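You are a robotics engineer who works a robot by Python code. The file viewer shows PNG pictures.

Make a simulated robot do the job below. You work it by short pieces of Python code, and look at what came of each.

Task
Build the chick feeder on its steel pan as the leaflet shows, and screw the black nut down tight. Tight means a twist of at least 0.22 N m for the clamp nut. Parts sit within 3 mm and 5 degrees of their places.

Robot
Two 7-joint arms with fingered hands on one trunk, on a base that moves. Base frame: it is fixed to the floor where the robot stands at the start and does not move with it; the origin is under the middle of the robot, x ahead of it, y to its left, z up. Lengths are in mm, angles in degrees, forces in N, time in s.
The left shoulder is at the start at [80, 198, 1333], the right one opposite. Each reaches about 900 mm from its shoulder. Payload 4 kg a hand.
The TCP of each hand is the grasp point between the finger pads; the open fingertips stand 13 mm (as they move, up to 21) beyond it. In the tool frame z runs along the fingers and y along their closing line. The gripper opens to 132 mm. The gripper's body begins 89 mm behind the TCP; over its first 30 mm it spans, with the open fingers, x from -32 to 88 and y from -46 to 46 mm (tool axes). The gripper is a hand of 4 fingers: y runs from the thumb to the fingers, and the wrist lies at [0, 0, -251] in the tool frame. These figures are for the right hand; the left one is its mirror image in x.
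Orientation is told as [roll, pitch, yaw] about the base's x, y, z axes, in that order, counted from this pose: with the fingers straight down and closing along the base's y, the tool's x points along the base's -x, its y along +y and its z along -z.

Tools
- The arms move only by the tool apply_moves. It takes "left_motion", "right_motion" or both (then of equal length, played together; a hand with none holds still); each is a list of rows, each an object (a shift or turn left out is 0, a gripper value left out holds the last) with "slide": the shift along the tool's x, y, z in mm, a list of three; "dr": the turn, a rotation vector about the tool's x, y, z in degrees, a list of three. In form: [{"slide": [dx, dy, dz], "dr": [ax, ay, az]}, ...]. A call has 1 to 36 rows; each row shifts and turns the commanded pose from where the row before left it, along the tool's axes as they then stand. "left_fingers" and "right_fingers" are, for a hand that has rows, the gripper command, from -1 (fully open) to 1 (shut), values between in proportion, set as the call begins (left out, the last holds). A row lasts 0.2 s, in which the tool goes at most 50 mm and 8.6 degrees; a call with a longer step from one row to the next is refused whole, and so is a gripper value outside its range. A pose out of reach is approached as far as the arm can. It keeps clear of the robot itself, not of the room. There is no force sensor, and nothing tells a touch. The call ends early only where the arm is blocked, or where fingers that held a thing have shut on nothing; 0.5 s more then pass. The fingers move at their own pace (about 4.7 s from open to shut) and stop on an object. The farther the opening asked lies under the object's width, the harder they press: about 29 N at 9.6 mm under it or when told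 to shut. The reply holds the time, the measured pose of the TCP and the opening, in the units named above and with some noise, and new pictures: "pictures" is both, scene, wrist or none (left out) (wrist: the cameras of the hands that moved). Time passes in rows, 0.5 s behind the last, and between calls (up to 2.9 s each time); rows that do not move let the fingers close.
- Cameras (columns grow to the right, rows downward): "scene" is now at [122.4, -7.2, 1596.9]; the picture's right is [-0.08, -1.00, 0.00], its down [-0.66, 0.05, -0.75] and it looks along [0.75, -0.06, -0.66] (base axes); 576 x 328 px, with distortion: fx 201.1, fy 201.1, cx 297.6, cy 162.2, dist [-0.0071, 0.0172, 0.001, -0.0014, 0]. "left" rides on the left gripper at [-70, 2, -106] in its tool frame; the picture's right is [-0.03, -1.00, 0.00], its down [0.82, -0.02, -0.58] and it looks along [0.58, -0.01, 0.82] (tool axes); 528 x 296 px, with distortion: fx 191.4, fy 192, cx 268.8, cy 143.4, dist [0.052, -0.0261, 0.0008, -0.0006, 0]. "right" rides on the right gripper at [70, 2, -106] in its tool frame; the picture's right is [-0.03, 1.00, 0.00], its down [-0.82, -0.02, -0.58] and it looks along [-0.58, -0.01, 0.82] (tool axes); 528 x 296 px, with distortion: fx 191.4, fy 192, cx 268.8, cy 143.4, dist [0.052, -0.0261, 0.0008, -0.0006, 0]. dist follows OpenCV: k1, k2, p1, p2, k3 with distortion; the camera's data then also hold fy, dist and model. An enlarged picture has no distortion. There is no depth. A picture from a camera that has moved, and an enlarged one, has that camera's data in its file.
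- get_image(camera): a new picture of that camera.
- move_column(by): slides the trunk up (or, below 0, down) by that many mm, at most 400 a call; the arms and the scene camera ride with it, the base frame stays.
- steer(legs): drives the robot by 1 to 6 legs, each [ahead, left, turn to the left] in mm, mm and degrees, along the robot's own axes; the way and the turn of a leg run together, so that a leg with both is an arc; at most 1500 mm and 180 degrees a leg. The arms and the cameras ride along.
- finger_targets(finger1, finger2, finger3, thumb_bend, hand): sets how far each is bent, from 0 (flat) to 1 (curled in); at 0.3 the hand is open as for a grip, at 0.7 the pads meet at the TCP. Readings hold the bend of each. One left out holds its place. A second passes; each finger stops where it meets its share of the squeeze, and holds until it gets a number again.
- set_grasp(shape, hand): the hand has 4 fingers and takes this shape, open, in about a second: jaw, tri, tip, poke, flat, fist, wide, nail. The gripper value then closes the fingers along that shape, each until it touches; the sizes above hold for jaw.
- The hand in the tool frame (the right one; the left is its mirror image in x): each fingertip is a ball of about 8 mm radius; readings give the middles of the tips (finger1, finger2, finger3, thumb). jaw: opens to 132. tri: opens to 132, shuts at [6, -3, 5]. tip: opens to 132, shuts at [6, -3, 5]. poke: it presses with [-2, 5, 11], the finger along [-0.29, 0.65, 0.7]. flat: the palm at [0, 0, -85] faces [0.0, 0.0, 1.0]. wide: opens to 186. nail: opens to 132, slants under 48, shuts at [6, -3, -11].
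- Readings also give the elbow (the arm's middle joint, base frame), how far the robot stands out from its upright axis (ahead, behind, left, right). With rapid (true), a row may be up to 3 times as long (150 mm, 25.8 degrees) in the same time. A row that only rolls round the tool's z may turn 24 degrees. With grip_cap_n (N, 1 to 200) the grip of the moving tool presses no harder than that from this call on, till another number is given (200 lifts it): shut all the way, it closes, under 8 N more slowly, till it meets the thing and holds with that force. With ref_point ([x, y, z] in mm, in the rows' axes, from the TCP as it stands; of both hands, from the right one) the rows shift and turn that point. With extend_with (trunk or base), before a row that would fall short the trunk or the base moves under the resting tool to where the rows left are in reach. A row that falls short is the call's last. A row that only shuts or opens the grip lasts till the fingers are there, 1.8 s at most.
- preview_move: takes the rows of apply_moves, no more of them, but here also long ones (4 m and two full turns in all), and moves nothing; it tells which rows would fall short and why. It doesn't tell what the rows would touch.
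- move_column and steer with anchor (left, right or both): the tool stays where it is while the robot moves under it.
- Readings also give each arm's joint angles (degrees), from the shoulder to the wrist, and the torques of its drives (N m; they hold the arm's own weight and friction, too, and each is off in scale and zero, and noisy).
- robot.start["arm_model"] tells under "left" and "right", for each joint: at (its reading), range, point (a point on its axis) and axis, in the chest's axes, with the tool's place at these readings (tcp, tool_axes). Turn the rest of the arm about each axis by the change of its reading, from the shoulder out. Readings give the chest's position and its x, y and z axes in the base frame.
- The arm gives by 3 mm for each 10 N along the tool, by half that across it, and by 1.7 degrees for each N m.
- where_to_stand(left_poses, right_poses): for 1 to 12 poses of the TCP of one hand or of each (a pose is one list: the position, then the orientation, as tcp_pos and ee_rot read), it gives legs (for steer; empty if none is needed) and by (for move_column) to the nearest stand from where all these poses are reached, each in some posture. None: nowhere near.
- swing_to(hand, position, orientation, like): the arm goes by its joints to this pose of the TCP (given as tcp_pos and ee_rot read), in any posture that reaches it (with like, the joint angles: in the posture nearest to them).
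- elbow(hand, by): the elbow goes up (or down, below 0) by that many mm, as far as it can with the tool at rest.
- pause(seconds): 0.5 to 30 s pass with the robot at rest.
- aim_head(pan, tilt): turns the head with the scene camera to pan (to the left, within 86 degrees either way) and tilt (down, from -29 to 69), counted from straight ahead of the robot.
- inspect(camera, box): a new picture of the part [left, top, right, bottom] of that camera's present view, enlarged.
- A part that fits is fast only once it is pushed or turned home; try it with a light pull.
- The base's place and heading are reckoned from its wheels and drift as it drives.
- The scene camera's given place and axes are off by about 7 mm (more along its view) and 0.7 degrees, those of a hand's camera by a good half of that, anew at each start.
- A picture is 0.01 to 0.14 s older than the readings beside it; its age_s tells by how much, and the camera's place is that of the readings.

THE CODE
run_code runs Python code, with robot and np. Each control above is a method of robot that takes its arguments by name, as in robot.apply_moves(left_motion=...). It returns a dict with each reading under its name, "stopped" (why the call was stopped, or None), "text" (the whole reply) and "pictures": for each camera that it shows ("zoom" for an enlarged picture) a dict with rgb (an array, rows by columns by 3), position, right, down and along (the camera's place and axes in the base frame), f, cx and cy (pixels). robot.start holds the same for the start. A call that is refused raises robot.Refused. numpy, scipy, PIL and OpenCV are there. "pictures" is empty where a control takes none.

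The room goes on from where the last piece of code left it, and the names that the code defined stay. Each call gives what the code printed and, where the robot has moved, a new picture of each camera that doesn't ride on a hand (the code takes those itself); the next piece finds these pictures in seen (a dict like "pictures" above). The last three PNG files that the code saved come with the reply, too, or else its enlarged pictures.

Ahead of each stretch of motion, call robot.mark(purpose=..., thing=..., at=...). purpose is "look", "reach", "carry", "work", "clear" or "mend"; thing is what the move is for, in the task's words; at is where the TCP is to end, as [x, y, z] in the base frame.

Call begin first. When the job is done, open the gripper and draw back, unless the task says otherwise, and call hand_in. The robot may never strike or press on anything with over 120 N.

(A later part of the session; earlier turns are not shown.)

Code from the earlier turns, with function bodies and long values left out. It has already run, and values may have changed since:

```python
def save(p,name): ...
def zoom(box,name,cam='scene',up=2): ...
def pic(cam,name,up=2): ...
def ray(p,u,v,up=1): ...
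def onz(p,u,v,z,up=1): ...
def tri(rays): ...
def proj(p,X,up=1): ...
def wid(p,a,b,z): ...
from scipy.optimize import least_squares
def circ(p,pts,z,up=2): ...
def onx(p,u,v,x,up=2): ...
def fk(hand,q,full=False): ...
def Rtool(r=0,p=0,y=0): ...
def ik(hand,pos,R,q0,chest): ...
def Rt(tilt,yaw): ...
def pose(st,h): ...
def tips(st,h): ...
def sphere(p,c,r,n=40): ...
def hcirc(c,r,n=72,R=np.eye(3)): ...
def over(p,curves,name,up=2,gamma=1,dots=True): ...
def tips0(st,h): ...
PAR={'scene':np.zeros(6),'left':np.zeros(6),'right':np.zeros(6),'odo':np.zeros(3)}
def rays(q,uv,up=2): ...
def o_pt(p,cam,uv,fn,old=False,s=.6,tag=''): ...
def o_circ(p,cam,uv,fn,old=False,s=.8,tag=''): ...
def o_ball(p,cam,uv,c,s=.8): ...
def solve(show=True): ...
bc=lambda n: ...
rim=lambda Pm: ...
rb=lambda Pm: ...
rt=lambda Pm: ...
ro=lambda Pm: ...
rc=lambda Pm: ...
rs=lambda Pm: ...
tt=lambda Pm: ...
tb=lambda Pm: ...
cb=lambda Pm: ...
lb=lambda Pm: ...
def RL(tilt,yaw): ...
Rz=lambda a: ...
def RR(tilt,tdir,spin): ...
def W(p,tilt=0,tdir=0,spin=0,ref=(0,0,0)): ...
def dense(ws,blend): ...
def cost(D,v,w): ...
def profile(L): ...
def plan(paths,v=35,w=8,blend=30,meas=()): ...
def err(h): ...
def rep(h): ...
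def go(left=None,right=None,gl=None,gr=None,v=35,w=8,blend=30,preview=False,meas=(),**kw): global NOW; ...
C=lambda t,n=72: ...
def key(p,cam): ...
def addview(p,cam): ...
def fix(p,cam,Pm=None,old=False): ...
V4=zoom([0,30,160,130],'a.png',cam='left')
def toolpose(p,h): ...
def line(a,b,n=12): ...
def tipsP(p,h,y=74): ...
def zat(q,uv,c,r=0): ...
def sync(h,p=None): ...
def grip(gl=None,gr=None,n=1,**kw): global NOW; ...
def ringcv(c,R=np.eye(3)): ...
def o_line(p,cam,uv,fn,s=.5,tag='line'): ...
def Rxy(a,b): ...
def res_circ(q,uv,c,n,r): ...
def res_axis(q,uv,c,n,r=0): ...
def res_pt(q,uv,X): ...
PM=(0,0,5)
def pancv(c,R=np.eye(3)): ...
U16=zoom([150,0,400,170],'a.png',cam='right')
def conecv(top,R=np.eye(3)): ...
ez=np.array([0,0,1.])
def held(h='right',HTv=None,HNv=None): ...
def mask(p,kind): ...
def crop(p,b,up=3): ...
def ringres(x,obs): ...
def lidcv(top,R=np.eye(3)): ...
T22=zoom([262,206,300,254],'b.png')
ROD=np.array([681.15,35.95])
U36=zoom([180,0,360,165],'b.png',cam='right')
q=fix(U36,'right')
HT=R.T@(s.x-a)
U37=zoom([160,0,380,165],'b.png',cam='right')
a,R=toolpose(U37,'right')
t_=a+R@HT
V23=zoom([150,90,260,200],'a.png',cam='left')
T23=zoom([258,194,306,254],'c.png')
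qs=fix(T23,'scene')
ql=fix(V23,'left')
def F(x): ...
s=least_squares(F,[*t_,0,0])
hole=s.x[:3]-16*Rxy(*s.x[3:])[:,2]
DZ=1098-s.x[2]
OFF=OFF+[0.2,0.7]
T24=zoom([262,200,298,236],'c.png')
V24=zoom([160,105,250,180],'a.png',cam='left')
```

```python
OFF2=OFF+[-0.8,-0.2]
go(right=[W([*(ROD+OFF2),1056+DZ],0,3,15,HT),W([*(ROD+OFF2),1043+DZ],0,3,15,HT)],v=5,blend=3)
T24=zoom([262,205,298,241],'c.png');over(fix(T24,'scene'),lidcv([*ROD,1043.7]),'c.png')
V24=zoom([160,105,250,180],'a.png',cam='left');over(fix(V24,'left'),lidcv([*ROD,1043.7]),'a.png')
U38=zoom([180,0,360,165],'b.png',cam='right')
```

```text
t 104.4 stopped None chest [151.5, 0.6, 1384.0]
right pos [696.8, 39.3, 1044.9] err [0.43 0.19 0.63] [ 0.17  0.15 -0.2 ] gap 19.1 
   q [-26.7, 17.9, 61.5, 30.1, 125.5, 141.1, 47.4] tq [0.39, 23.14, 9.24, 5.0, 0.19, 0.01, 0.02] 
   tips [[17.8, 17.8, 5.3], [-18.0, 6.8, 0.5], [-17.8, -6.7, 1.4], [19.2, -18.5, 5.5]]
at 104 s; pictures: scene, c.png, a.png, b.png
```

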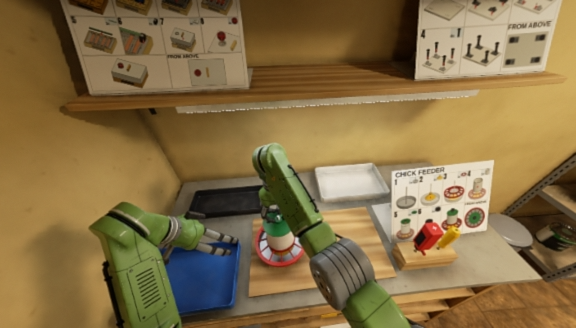

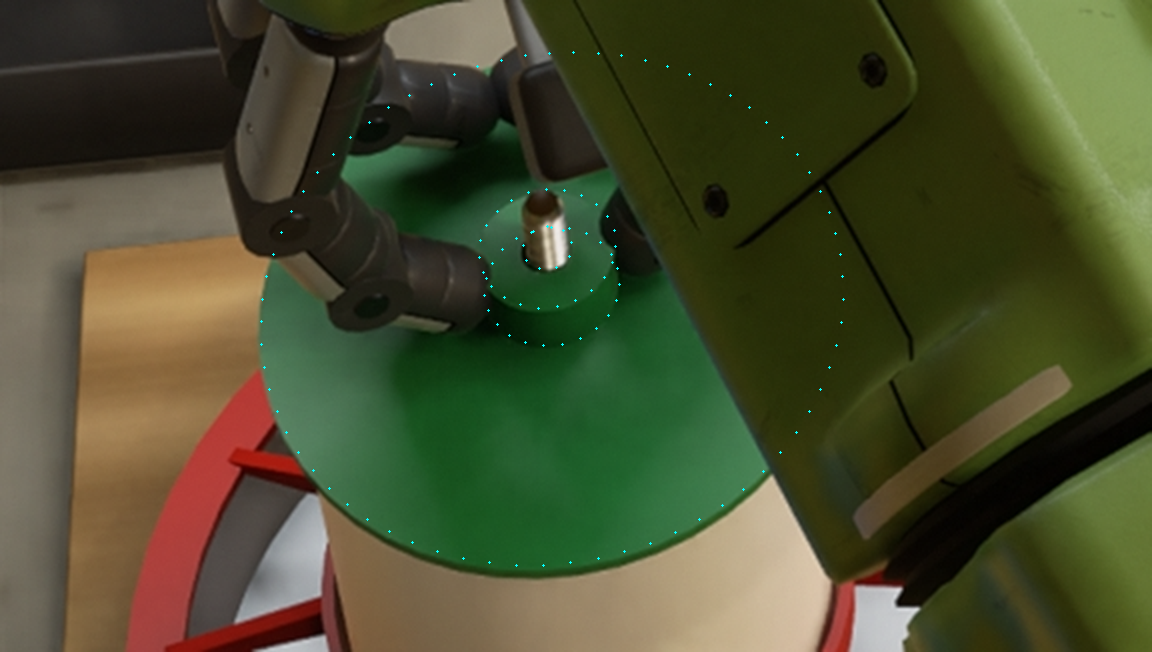

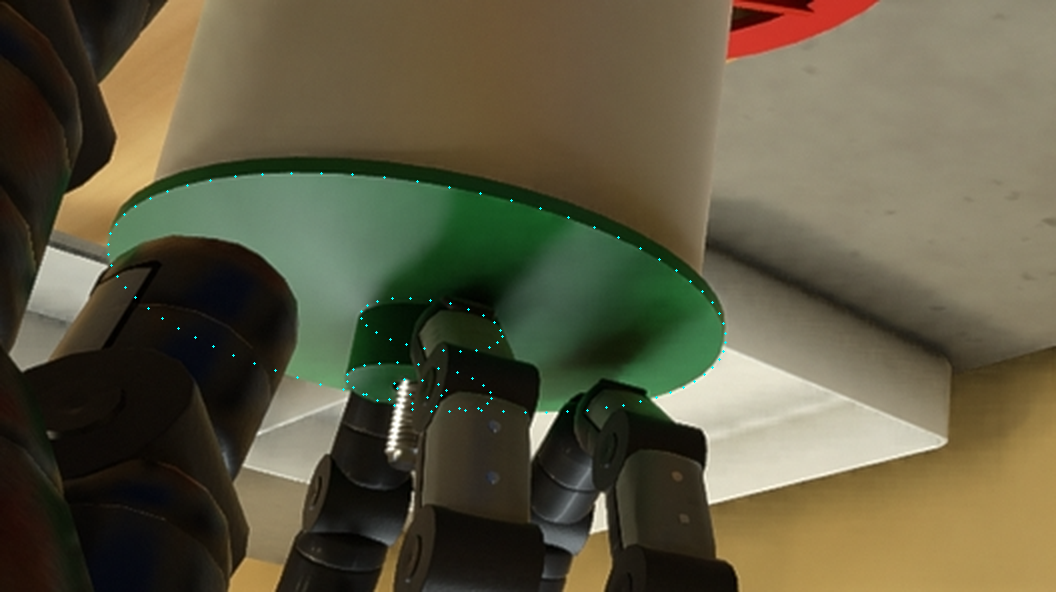

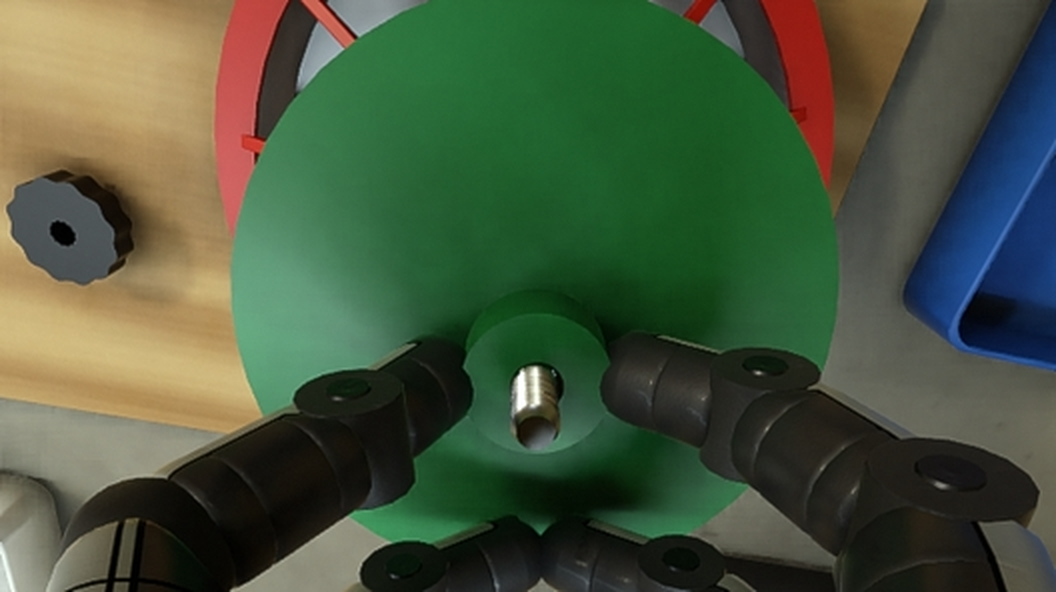

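```python
N0=zoom([130,30,200,90],'c.png',cam='right')
robot.mark(purpose='clear',thing='green lid of the chick feeder',at=[698,38,1085])
grip(gr=42)
NT=PAR['nut'].copy()
wr=[W([698,38,1088],0,3,17),W([728,-118,1070],0,3,75),W([NT[0],NT[1],960],0,3,105,PM),W([NT[0],NT[1],912],0,3,105,PM)]
_=go(right=wr,preview=True,v=28,blend=[14,40,20])
robot.mark(purpose='reach',thing='black nut',at=[730,-124,886])
go(right=wr,v=28,blend=[14,40,20])
U39=zoom([215,70,325,170],'a.png',cam='right');a,R=toolpose(U39,'right');print(a+R@PM);over(fix(U39,'right'),[hcirc(NT,18,24),[NT]],'a.png',gamma=.7)
T25=zoom([255,200,335,270],'b.png');over(fix(T25,'scene'),lidcv([*ROD,1043.5])+[[[*ROD,1059]]],'b.png')
```

```text
t 105.8 stopped None
right pos [697.8, 40.0, 1043.3] err [ 1.43  0.89 -0.97] [ 0.17  0.15 -0.2 ] gap 43.3 
   q [-26.7, 17.9, 61.5, 30.2, 125.6, 141.0, 47.4] tq [0.12, 23.23, 9.89, 5.56, 0.02, 0.03, 0.02] 
   tips [[18.1, 30.0, 5.0], [-18.6, 28.3, 4.5], [-18.2, -27.3, 5.0], [19.3, -30.3, 5.2]]
   bend [0.57, 0.58, 0.58, 0.57]
rows [16] every row is in reach
right fingertips at the last pose, as now bent (base frame): [[707.0, -148.0, 912.0], [699.0, -113.0, 912.0], [754.0, -99.0, 912.0], [765.0, -134.0, 912.0]]
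t 109.4 stopped None chest [150.9, 0.1, 1384.3]
right pos [732.3, -122.8, 916.3] err [ 2.31  1.48 -0.7 ] [ 0.05 -0.19 -0.3 ] gap 43.3 
   q [-8.2, 9.8, 62.2, 18.8, 144.4, 110.2, -41.8] tq [0.03, 20.94, 9.94, 6.12, 0.02, -0.09, 0.07] 
   tips [[18.1, 30.0, 5.0], [-18.6, 28.3, 4.5], [-18.5, -29.0, 4.7], [19.2, -29.0, 4.8]]
[ 732.09 -124.48  913.03]
at 109 s; pictures: scene, c.png, a.png, b.png
```

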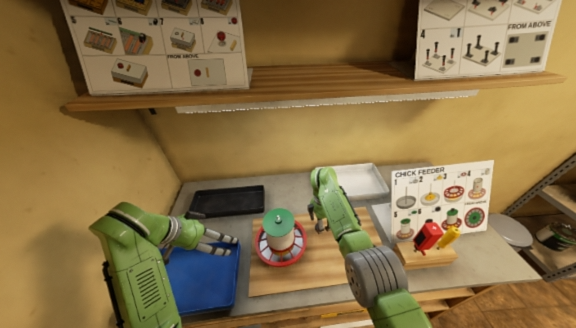

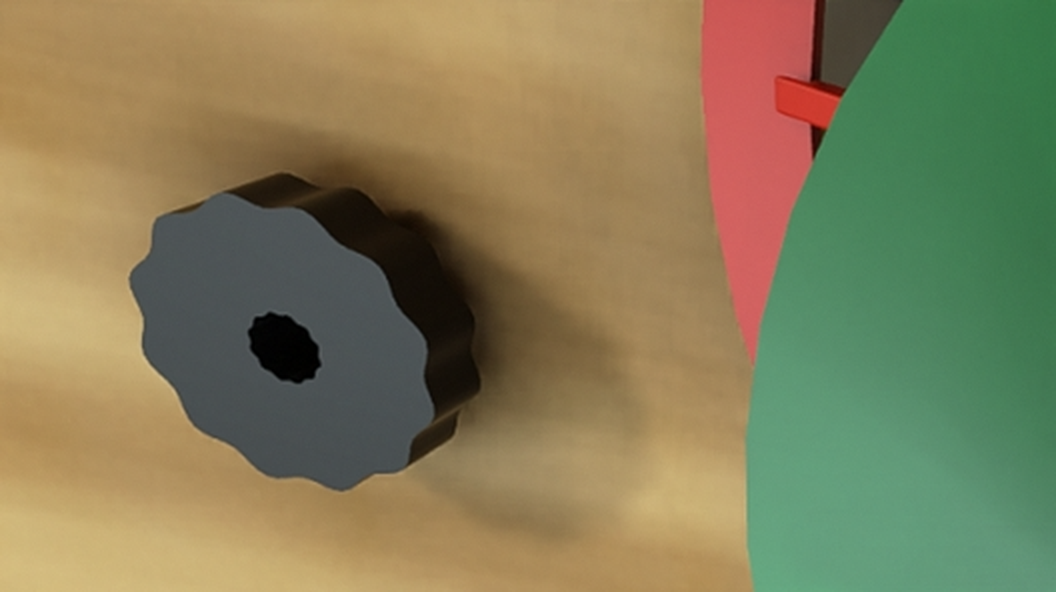

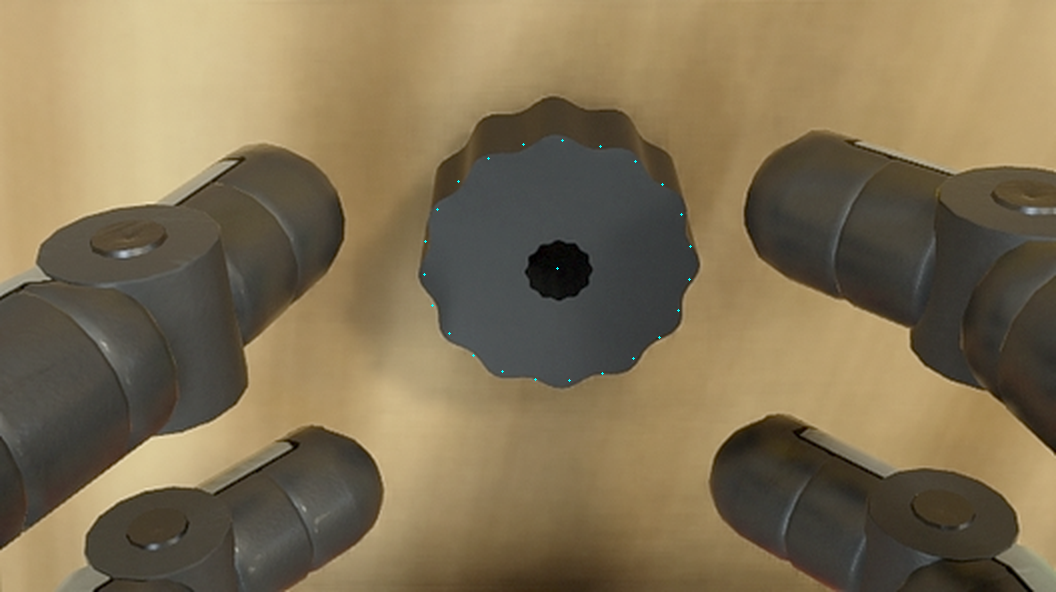

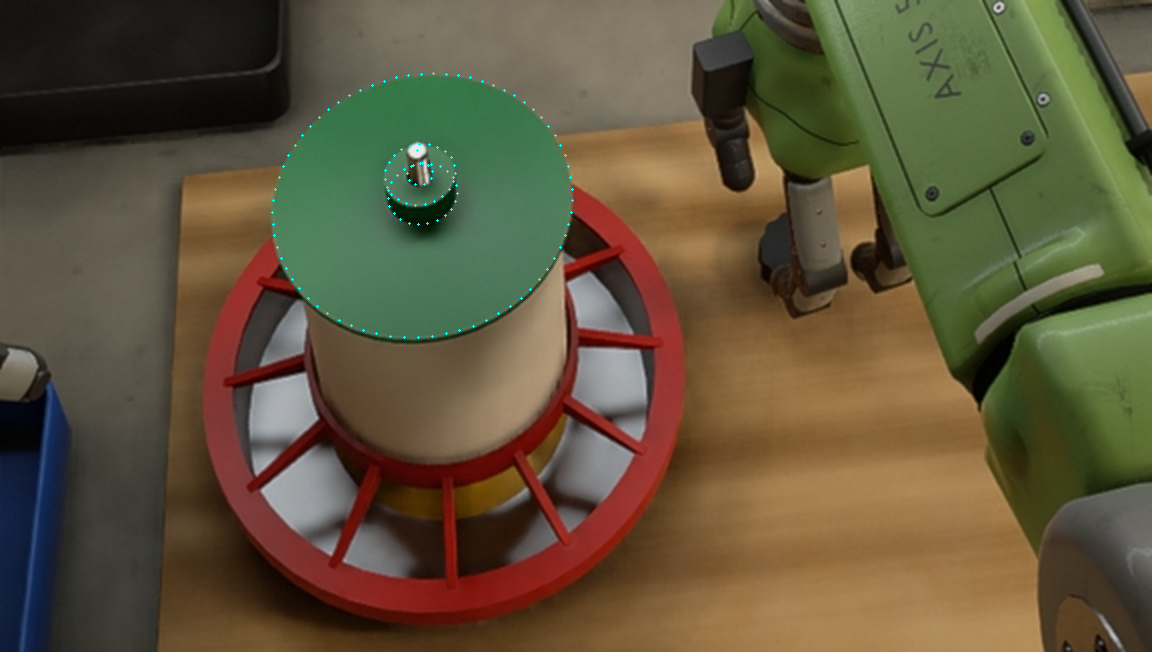

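```python
q=fix(U39,'right')
NT,e=tri([ray(q,559,270,2),ray(fix(N0,'right'),285,348,2),ray(fix(T22,'scene'),1094,270,2),ray(fix(V4,'left'),822,298,2),ray(fix(U16,'right'),1012,47,2)]);print(NT,e)
lob=[(556,135),(626,150),(680,199),(700,264),(680,328),(628,372),(562,388),(495,376),(441,336),(418,274),(434,209),(486,156)]
X=np.array([onz(q,u,v,NT[2],2) for u,v in lob]);c=X.mean(0);print(c,np.linalg.norm(X-c,axis=1).mean(),np.degrees(np.arctan2(X[:,1]-c[1],X[:,0]-c[0]))%30)
print('head bottom',zat(q,(553,96),X[0]))
sync('right',U39)
go(right=[W([c[0],c[1],881.5],0,3,105,PM)],v=10)
U40=zoom([215,70,325,170],'a.png',cam='right');a,R=toolpose(U40,'right');print(a+R@PM);over(fix(U40,'right'),[hcirc(NT,18.8,24),[NT],[a+R@[0,0,-2.5]]],'a.png',gamma=.7)
grip(gr=0,grip_cap_n=14)
U41=zoom([215,70,325,170],'b.png',cam='right');a,R=toolpose(U41,'right');over(fix(U41,'right'),[hcirc(NT,18.8,24),[a+R@[0,0,-2.5]]],'b.png',gamma=.7)
```

```text
[ 729.56 -123.81  889.27] [np.float64(0.5509882300855932), np.float64(0.4543363551256913), np.float64(0.26321934553840787), np.float64(0.2622338528393393), np.float64(0.5929940886388088)]
[ 729.8  -124.36  889.27] 18.905372475698474 [15.02 17.08 16.38 15.65 15.13 15.07 15.4  15.33 15.1  14.62 14.49 13.47]
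head bottom [ 734.73 -142.53  874.9 ]
sync right [ 2.09 -0.21  1.03] [ 0.06 -0.17 -0.54]
t 110.9 stopped None chest [151.0, 0.2, 1384.3]
right pos [728.9, -125.3, 885.8] err [-0.9  -0.94 -0.7 ] [ 0.03 -0.1  -0.  ] gap 43.3 
   q [-8.2, 10.5, 57.1, 19.6, 146.8, 105.3, -40.0] tq [0.74, 21.14, 9.71, 5.89, 0.06, -0.08, 0.04] 
   tips [[18.1, 30.0, 5.0], [-18.6, 28.3, 4.5], [-18.5, -29.0, 4.7], [19.2, -29.0, 4.8]]
[ 729.67 -122.82  880.84]
t 113.0 stopped None
right pos [728.7, -124.1, 884.4] err [-1.1   0.26 -2.1 ] [ 0.03 -0.1  -0.  ] gap 11.6 
   q [-8.2, 10.3, 57.2, 19.7, 146.8, 105.2, -40.0] tq [-0.08, 21.53, 9.88, 5.61, -0.04, -0.02, 0.01] 
   tips [[17.9, 11.9, 3.2], [-17.2, 11.7, 2.5], [-17.5, -14.2, 3.4], [20.7, -7.0, 2.9]]
   bend [0.69, 0.69, 0.67, 0.69]
at 113 s; pictures: scene, a.png, b.png
```

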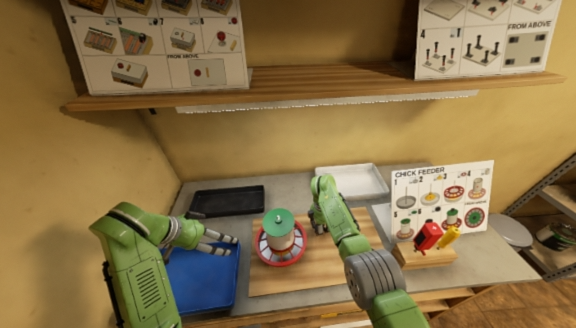

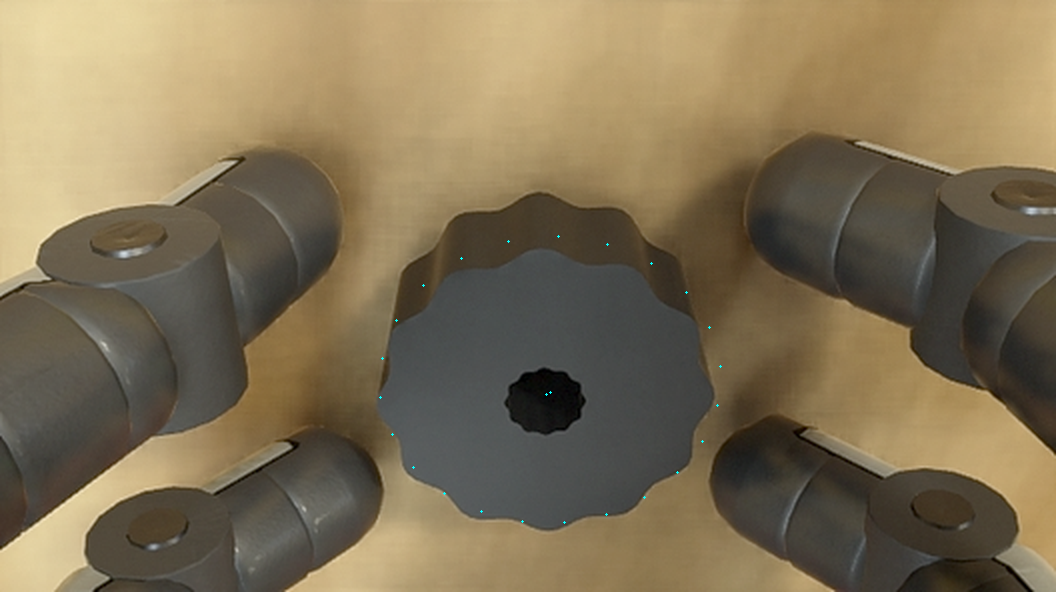

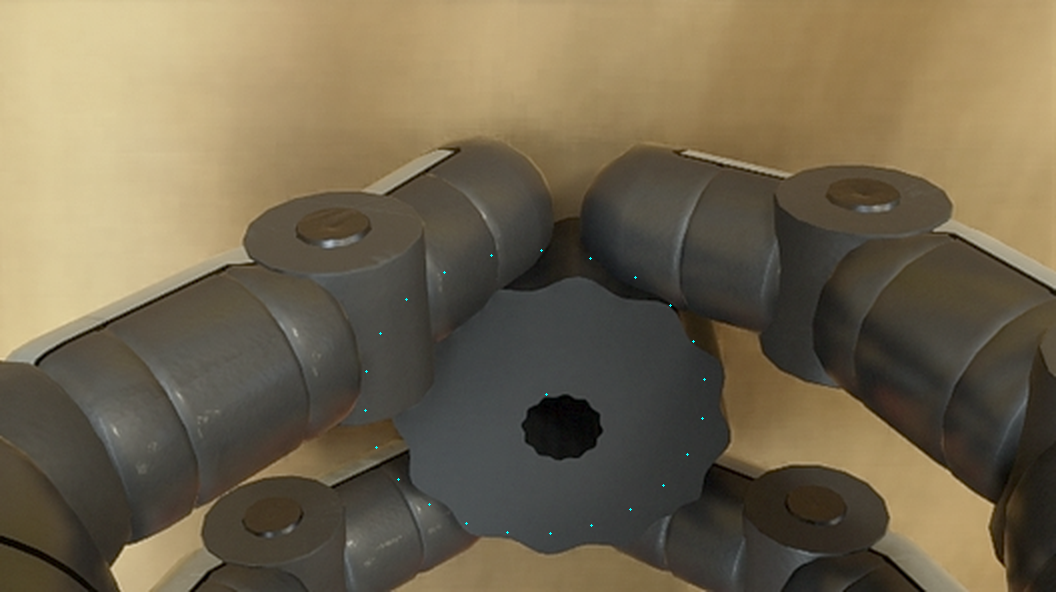

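```python
def fitnut(q,lob,hole,x0):
    def F(x):
        n=Rxy(*x[3:5])[:,2];return np.r_[res_circ(q,lob,x[:3],n,18.9),2*res_pt(q,hole,x[:3]),0.01*x[3:5]]
    s=least_squares(F,[*x0,0,0]);return s.x,s.fun
a,R=toolpose(U40,'right');x,f=fitnut(fix(U40,'right'),[(541,249),(628,265),(692,322),(714,396),(690,466),(626,513),(549,530),(470,517),(405,472),(377,404),(396,329),(457,269)],(545,401),NT);print(R.T@(x[:3]-a),x[3:],np.abs(f).max())
a,R=toolpose(U41,'right');x,f=fitnut(fix(U41,'right'),[(580,277),(665,302),(719,362),(731,437),(695,503),(628,544),(549,553),(473,534),(413,483),(393,414),(494,289)],(562,427),NT);print(R.T@(x[:3]-a),x[3:],np.abs(f).max())
robot.mark(purpose='carry',thing='black nut',at=[681,36,1075])
go(right=[W([c[0],c[1],920],0,3,108,PM)],v=14)
U42=zoom([215,70,325,170],'b.png',cam='right');a,R=toolpose(U42,'right');over(fix(U42,'right'),[[a+R@[0,0,-2.5]]],'b.png',gamma=.7)
T26=zoom([305,210,335,236],'a.png')
```

```text
[-0.88 -0.21 -2.61] [0.14 0.51] 0.2860307234501836
[-2.77  1.61 -4.99] [-0.68  1.23] 0.13465521376503914
t 114.3 stopped None chest [151.0, 0.1, 1384.3]
right pos [729.0, -123.8, 924.8] err [-0.8   0.56 -0.2 ] [0.03 0.22 0.  ] gap 12.3 
   q [-8.2, 9.2, 63.8, 18.7, 143.5, 112.2, -46.3] tq [0.12, 21.3, 9.88, 5.57, -0.12, 0.05, -0.02] 
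   tips [[18.6, 11.7, 2.8], [-18.5, 14.4, 3.8], [-17.5, -14.2, 3.4], [20.2, -7.5, 2.9]]
at 114 s; pictures: scene, b.png, a.png
```

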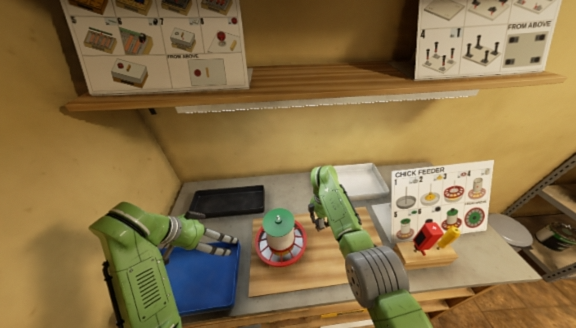

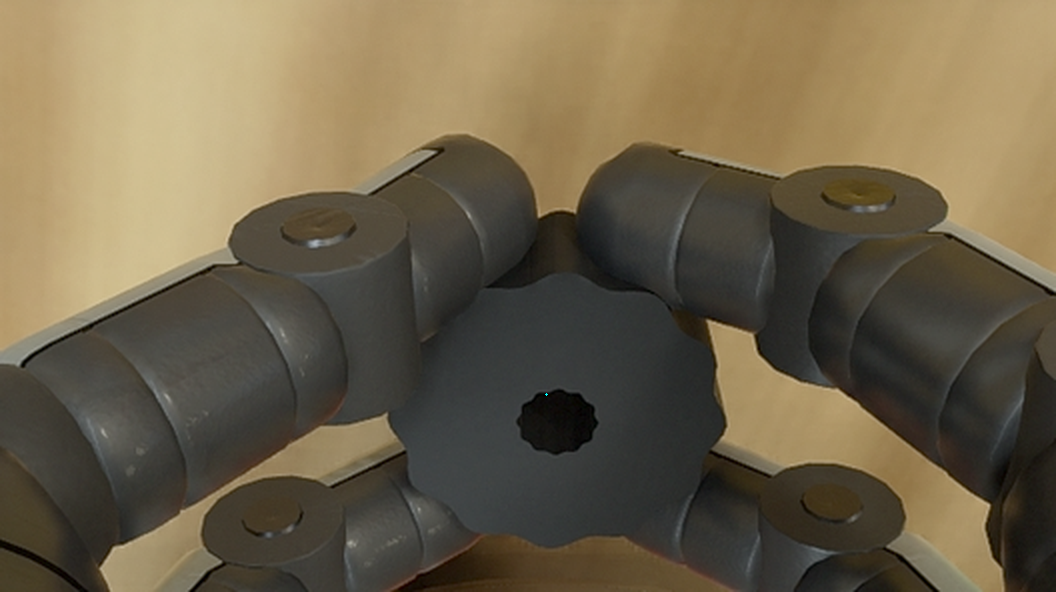

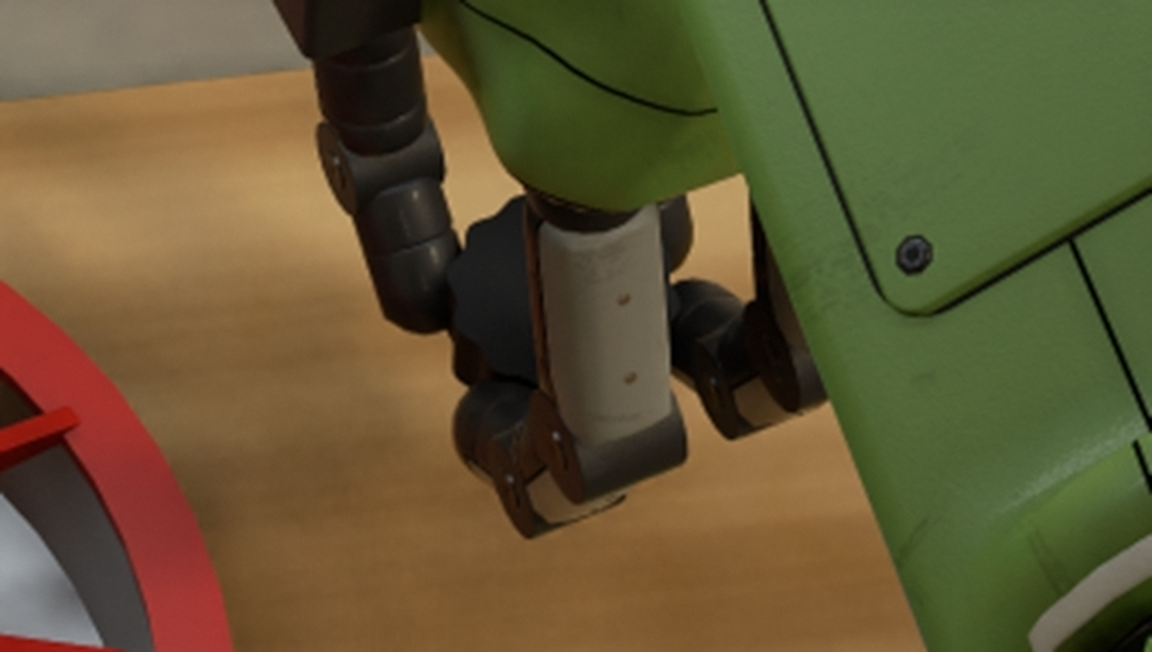

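```python
a,R=toolpose(U42,'right');x,f=fitnut(fix(U42,'right'),[(567,272),(653,294),(711,351),(726,425),(694,492),(629,536),(551,548),(473,532),(412,484),(388,416),(481,288)],(557,422),a);HT=R.T@(x[:3]-a);print(HT,x[3:],np.abs(f).max())
SP=220
wr=[W([722,-100,1075],0,3,165,HT),W([*ROD,1089],0,3,SP,HT)]
_=go(right=wr,preview=True,v=26,blend=45)
go(right=wr,v=26,blend=45)
U43=zoom([200,50,340,180],'b.png',cam='right');a,R=toolpose(U43,'right');t_=a+R@HT;print(t_)
def nutcv(t): return [hcirc(t,18.9,24),hcirc(np.array(t)-14.4*ez,18.9,24),[t]]
over(fix(U43,'right'),nutcv(t_)+lidcv([*ROD,1043.5]),'b.png',gamma=.7)
T27=zoom([264,198,296,230],'c.png');over(fix(T27,'scene'),nutcv([*ROD,1089])+[[[*ROD,1059]]],'c.png',gamma=.7)
V25=zoom([180,135,225,190],'a.png',cam='left');over(fix(V25,'left'),nutcv([*ROD,1089])+[[[*ROD,1059]]],'a.png',gamma=.6)
```

```text
[-2.5   1.06 -4.4 ] [-0.72  0.66] 0.1133713424265385
rows [16] every row is in reach
right fingertips at the last pose, as now bent (base frame): [[702.0, 43.0, 1080.0], [676.0, 17.0, 1079.0], [658.0, 38.0, 1079.0], [691.0, 58.0, 1079.0]]
t 118.0 stopped None chest [150.6, -0.6, 1383.3]
right pos [680.2, 40.4, 1083.7] err [-2.18  2.03 -0.9 ] [-0.12  0.29  0.2 ] gap 12.4 
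   q [-27.6, 15.2, 81.3, 11.4, 127.4, 138.2, -155.1] tq [0.16, 21.53, 9.64, 5.96, 0.08, 0.06, 0.12] 
   tips [[18.6, 11.7, 2.8], [-18.5, 14.4, 3.8], [-17.5, -14.2, 3.4], [18.9, -9.2, 3.7]]
[ 679.51   36.97 1088.62]
at 118 s; pictures: scene, b.png, c.png, a.png
```

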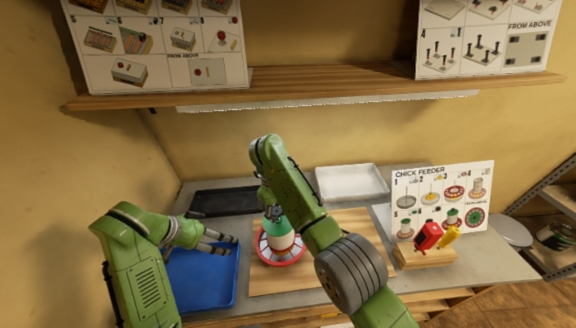

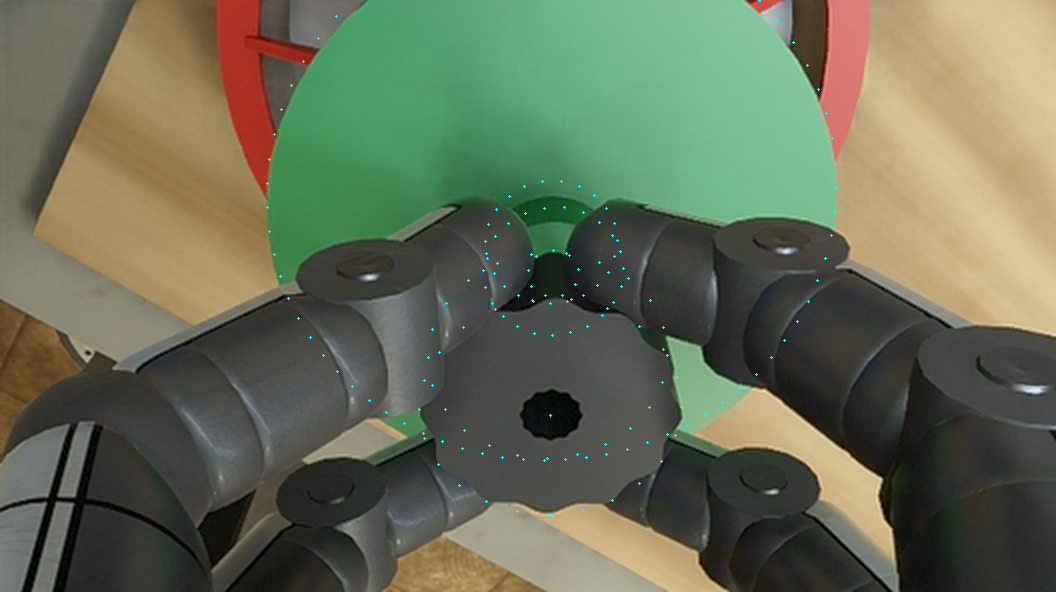

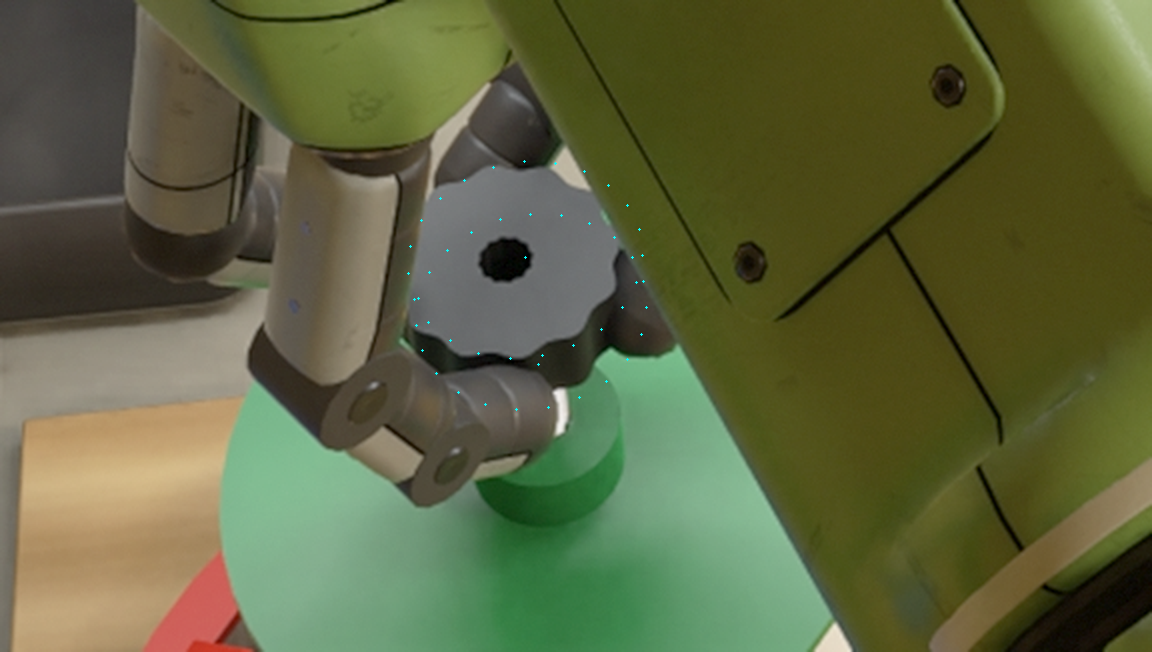

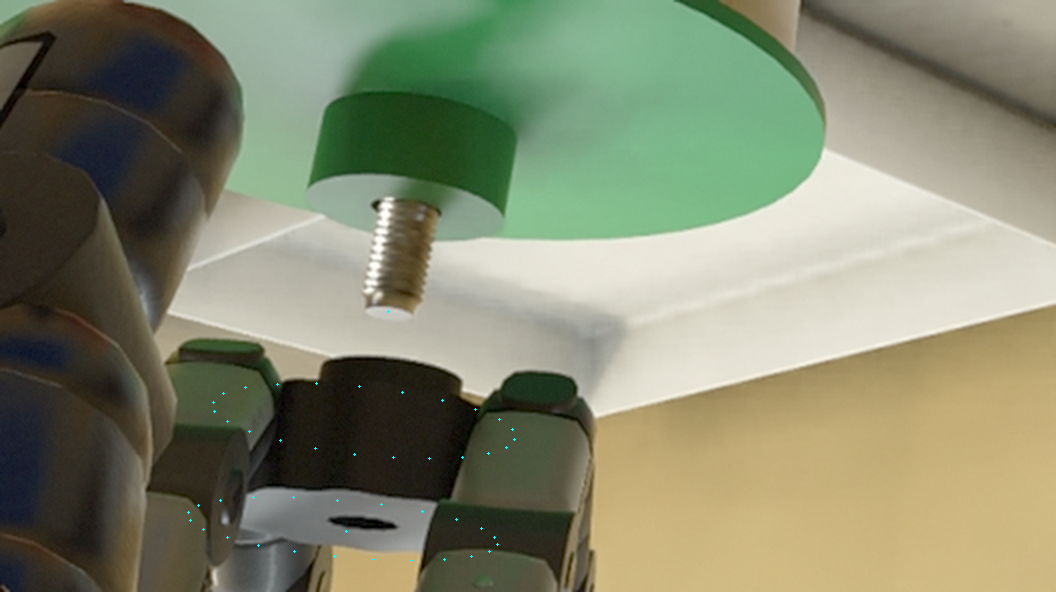

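```python
X,e=tri([ray(fix(T27,'scene'),505,259.5,2),ray(fix(V25,'left'),363-2,522.5-1,2)]);print(X,e, proj(fix(T27,'scene'),[[*ROD,1043.5],[ROD[0],ROD[1]-13,1043.5]],2))
OFF=ROD-X[:2];DZ=1089-X[2];print(OFF,DZ)
OFF*=0.85
go(right=[W([*(ROD+OFF),1082+DZ],0,3,SP,HT)],v=5)
def nutlook(z):
    global TS,VL
    TS=zoom([264,200,296,232],'c.png');over(fix(TS,'scene'),nutcv([*ROD,z])[::2],'c.png',gamma=.7)
    VL=zoom([180,135,225,190],'a.png',cam='left');over(fix(VL,'left'),nutcv([*ROD,z])[::2]+[[[*ROD,1059]],hcirc([*ROD,1043.5],13,16)],'a.png',gamma=.6)
nutlook(1082)
```

```text
[ 681.31   39.18 1088.29] [np.float64(0.2771952269860313), np.float64(0.2771952269858527)] [[545.   416.89]
 [621.94 411.03]]
[-0.16 -3.23] 0.7134772450972378
t 119.1 stopped None chest [150.4, -0.7, 1383.3]
right pos [680.3, 37.7, 1077.2] err [-1.94  2.08 -1.12] [0.01 0.14 0.1 ] gap 11.4 
   q [-27.4, 14.1, 81.3, 12.2, 127.9, 137.6, -154.8] tq [0.39, 22.48, 9.51, 5.97, 0.18, -0.07, 0.07] 
   tips [[18.2, 11.3, 4.5], [-18.5, 14.4, 3.8], [-17.5, -14.2, 3.4], [18.9, -9.2, 3.7]]
at 119 s; pictures: scene, c.png, a.png
```

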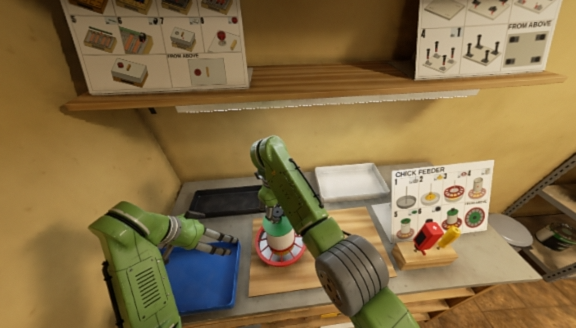

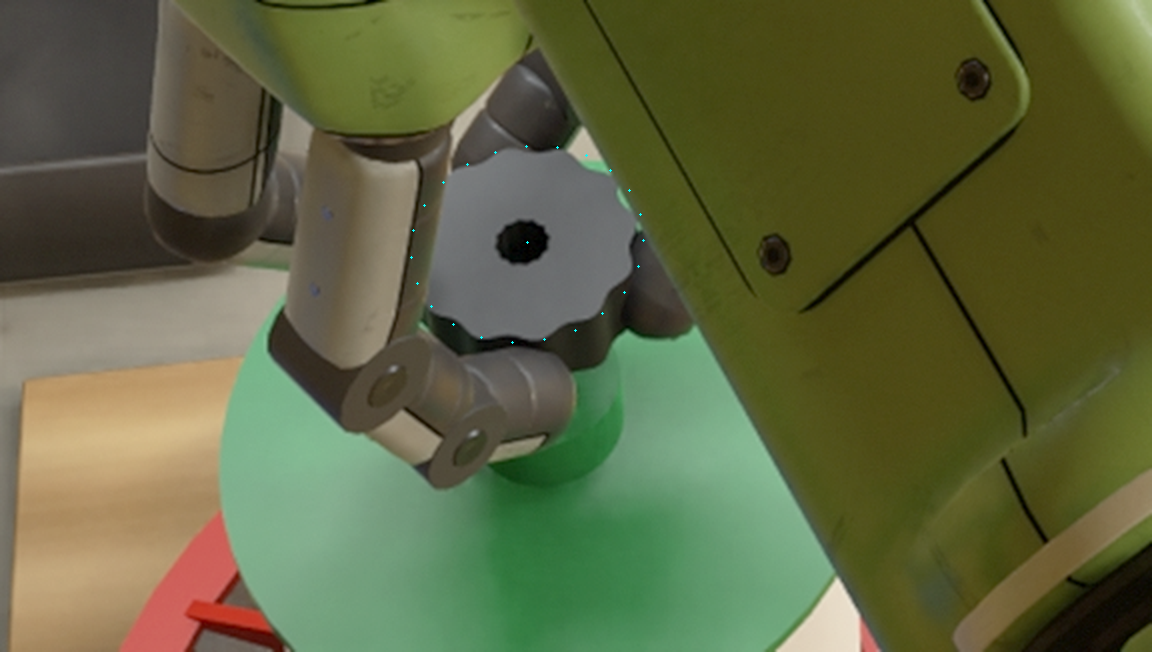

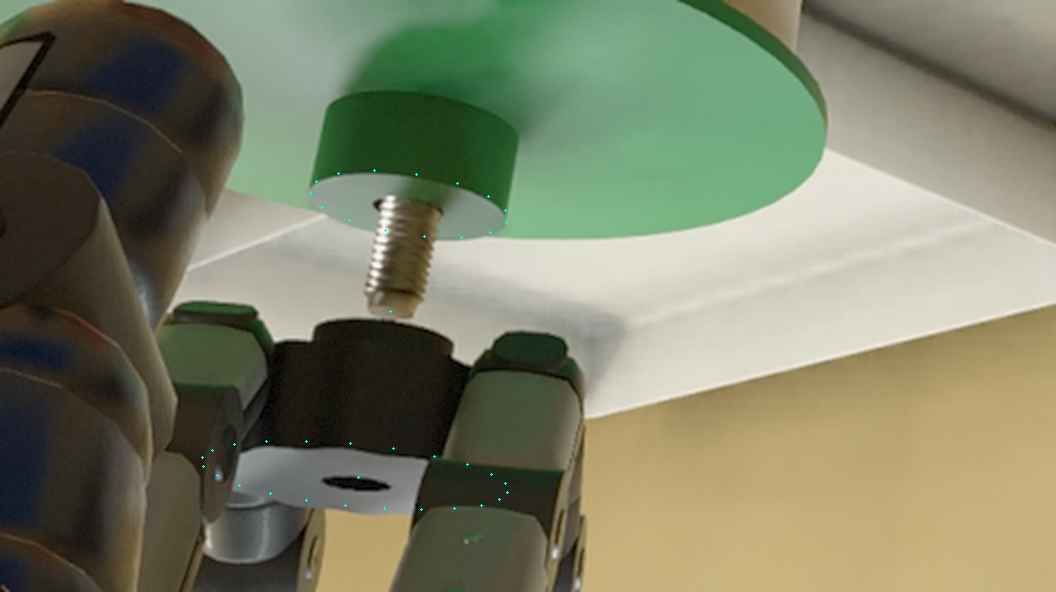

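```python
OFF=OFF+[0.6,-0.8]
go(right=[W([*(ROD+OFF),1079+DZ],0,3,SP,HT),W([*(ROD+OFF),1073+DZ],0,3,SP,HT)],v=3,blend=1)
nutlook(1073)
U44=zoom([215,70,325,170],'b.png',cam='right');over(U44,[],'b.png',gamma=.6)
```

```text
t 120.6 stopped None chest [150.5, -0.7, 1383.3]
right pos [681.2, 37.6, 1067.5] err [-1.64  2.78 -1.82] [0.09 0.21 0.1 ] gap 11.3 
   q [-27.2, 13.6, 80.1, 13.2, 128.9, 136.2, -154.0] tq [0.44, 21.92, 10.28, 6.16, -0.12, -0.1, 0.06] 
   tips [[18.2, 11.3, 4.5], [-17.6, 14.9, 3.6], [-17.5, -14.2, 3.4], [18.9, -9.2, 3.7]]
at 121 s; pictures: scene, c.png, a.png, b.png
```

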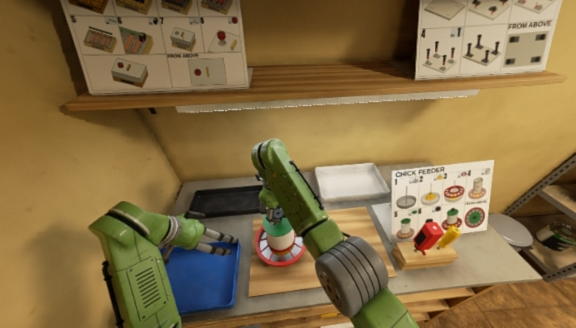

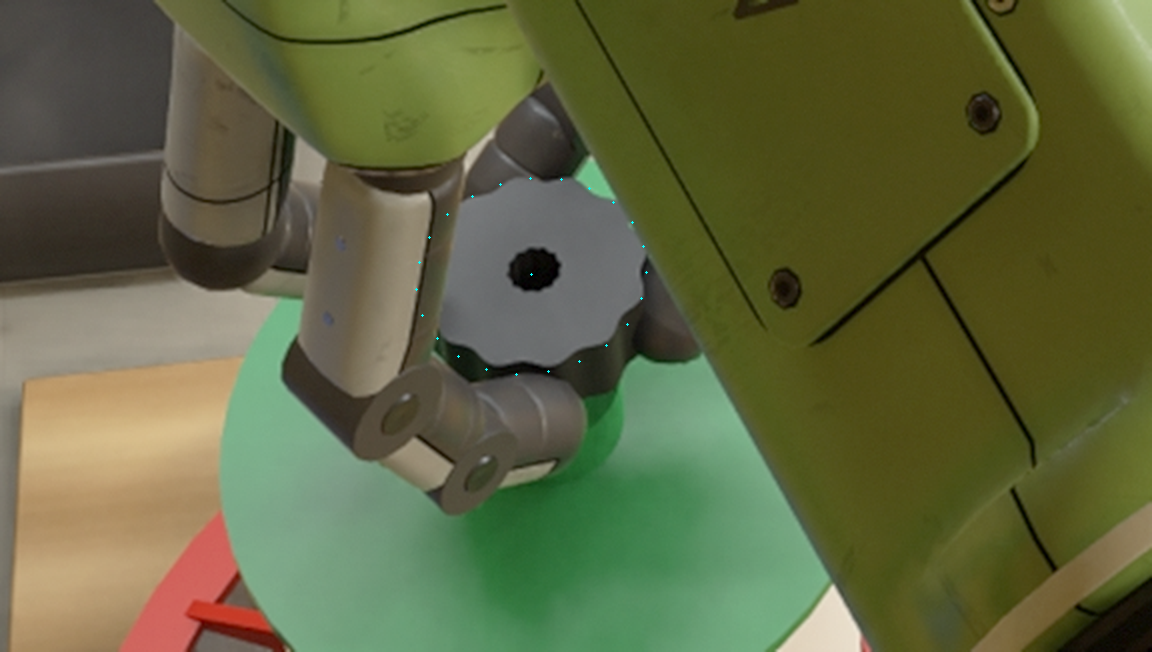

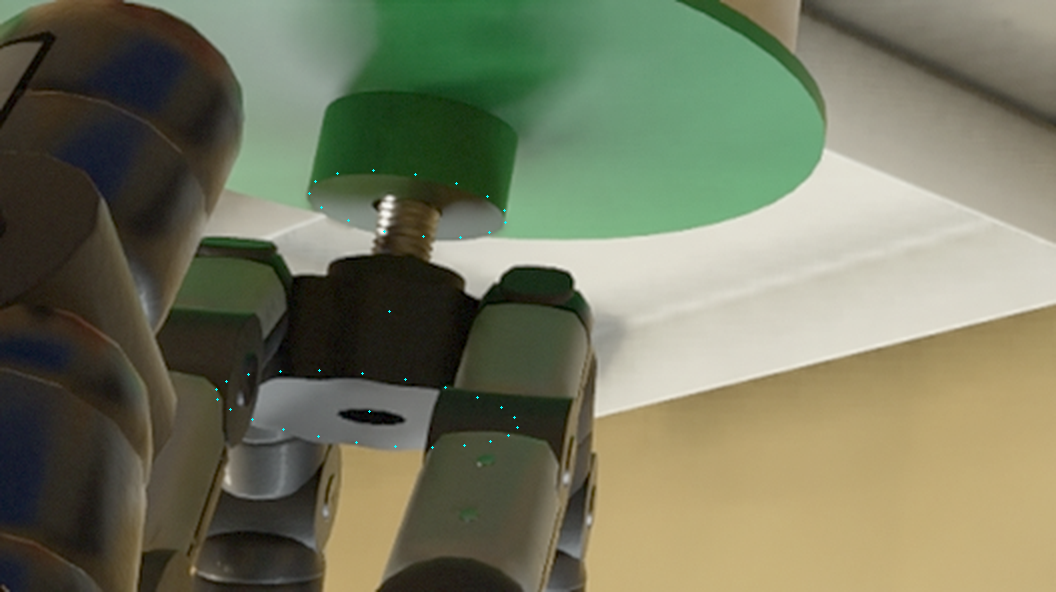

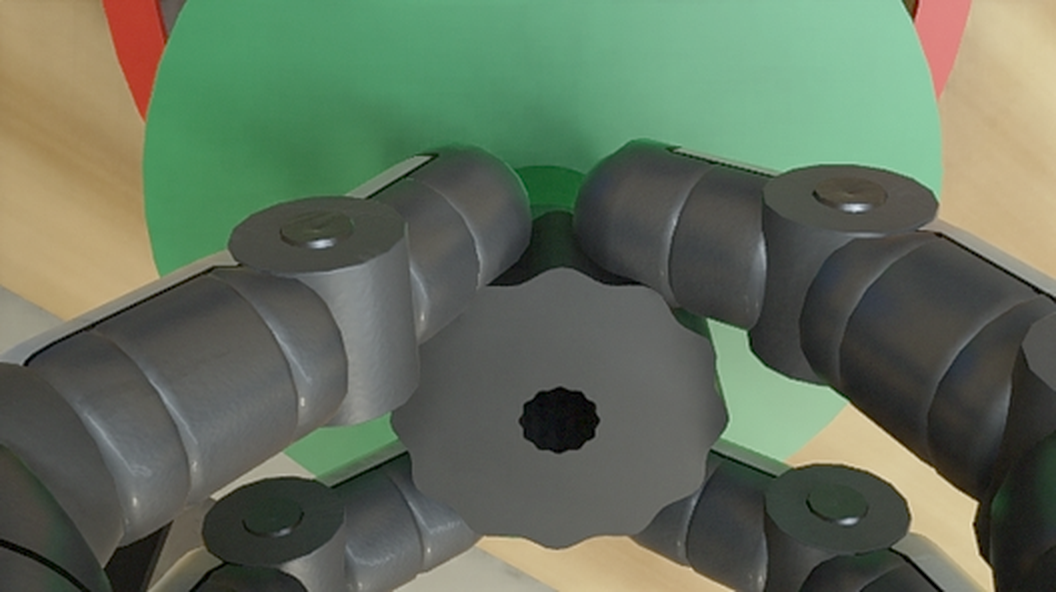

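```python
go(right=[W([*(ROD+OFF),1069.5+DZ],0,3,SP,HT)],v=2)
nutlook(1069.5)
```

```text
t 121.9 stopped None chest [150.4, -0.6, 1383.3]
right pos [681.9, 35.6, 1064.2] err [-0.94  0.78 -1.62] [0.01 0.14 0.1 ] gap 11.3 
   q [-27.2, 13.3, 79.7, 13.6, 129.2, 135.8, -153.7] tq [0.27, 22.54, 9.69, 5.66, -0.17, -0.15, 0.1] 
   tips [[18.2, 11.3, 4.5], [-17.6, 14.9, 3.6], [-17.5, -14.2, 3.4], [18.9, -9.2, 3.7]]
at 122 s; pictures: scene, c.png, a.png
```

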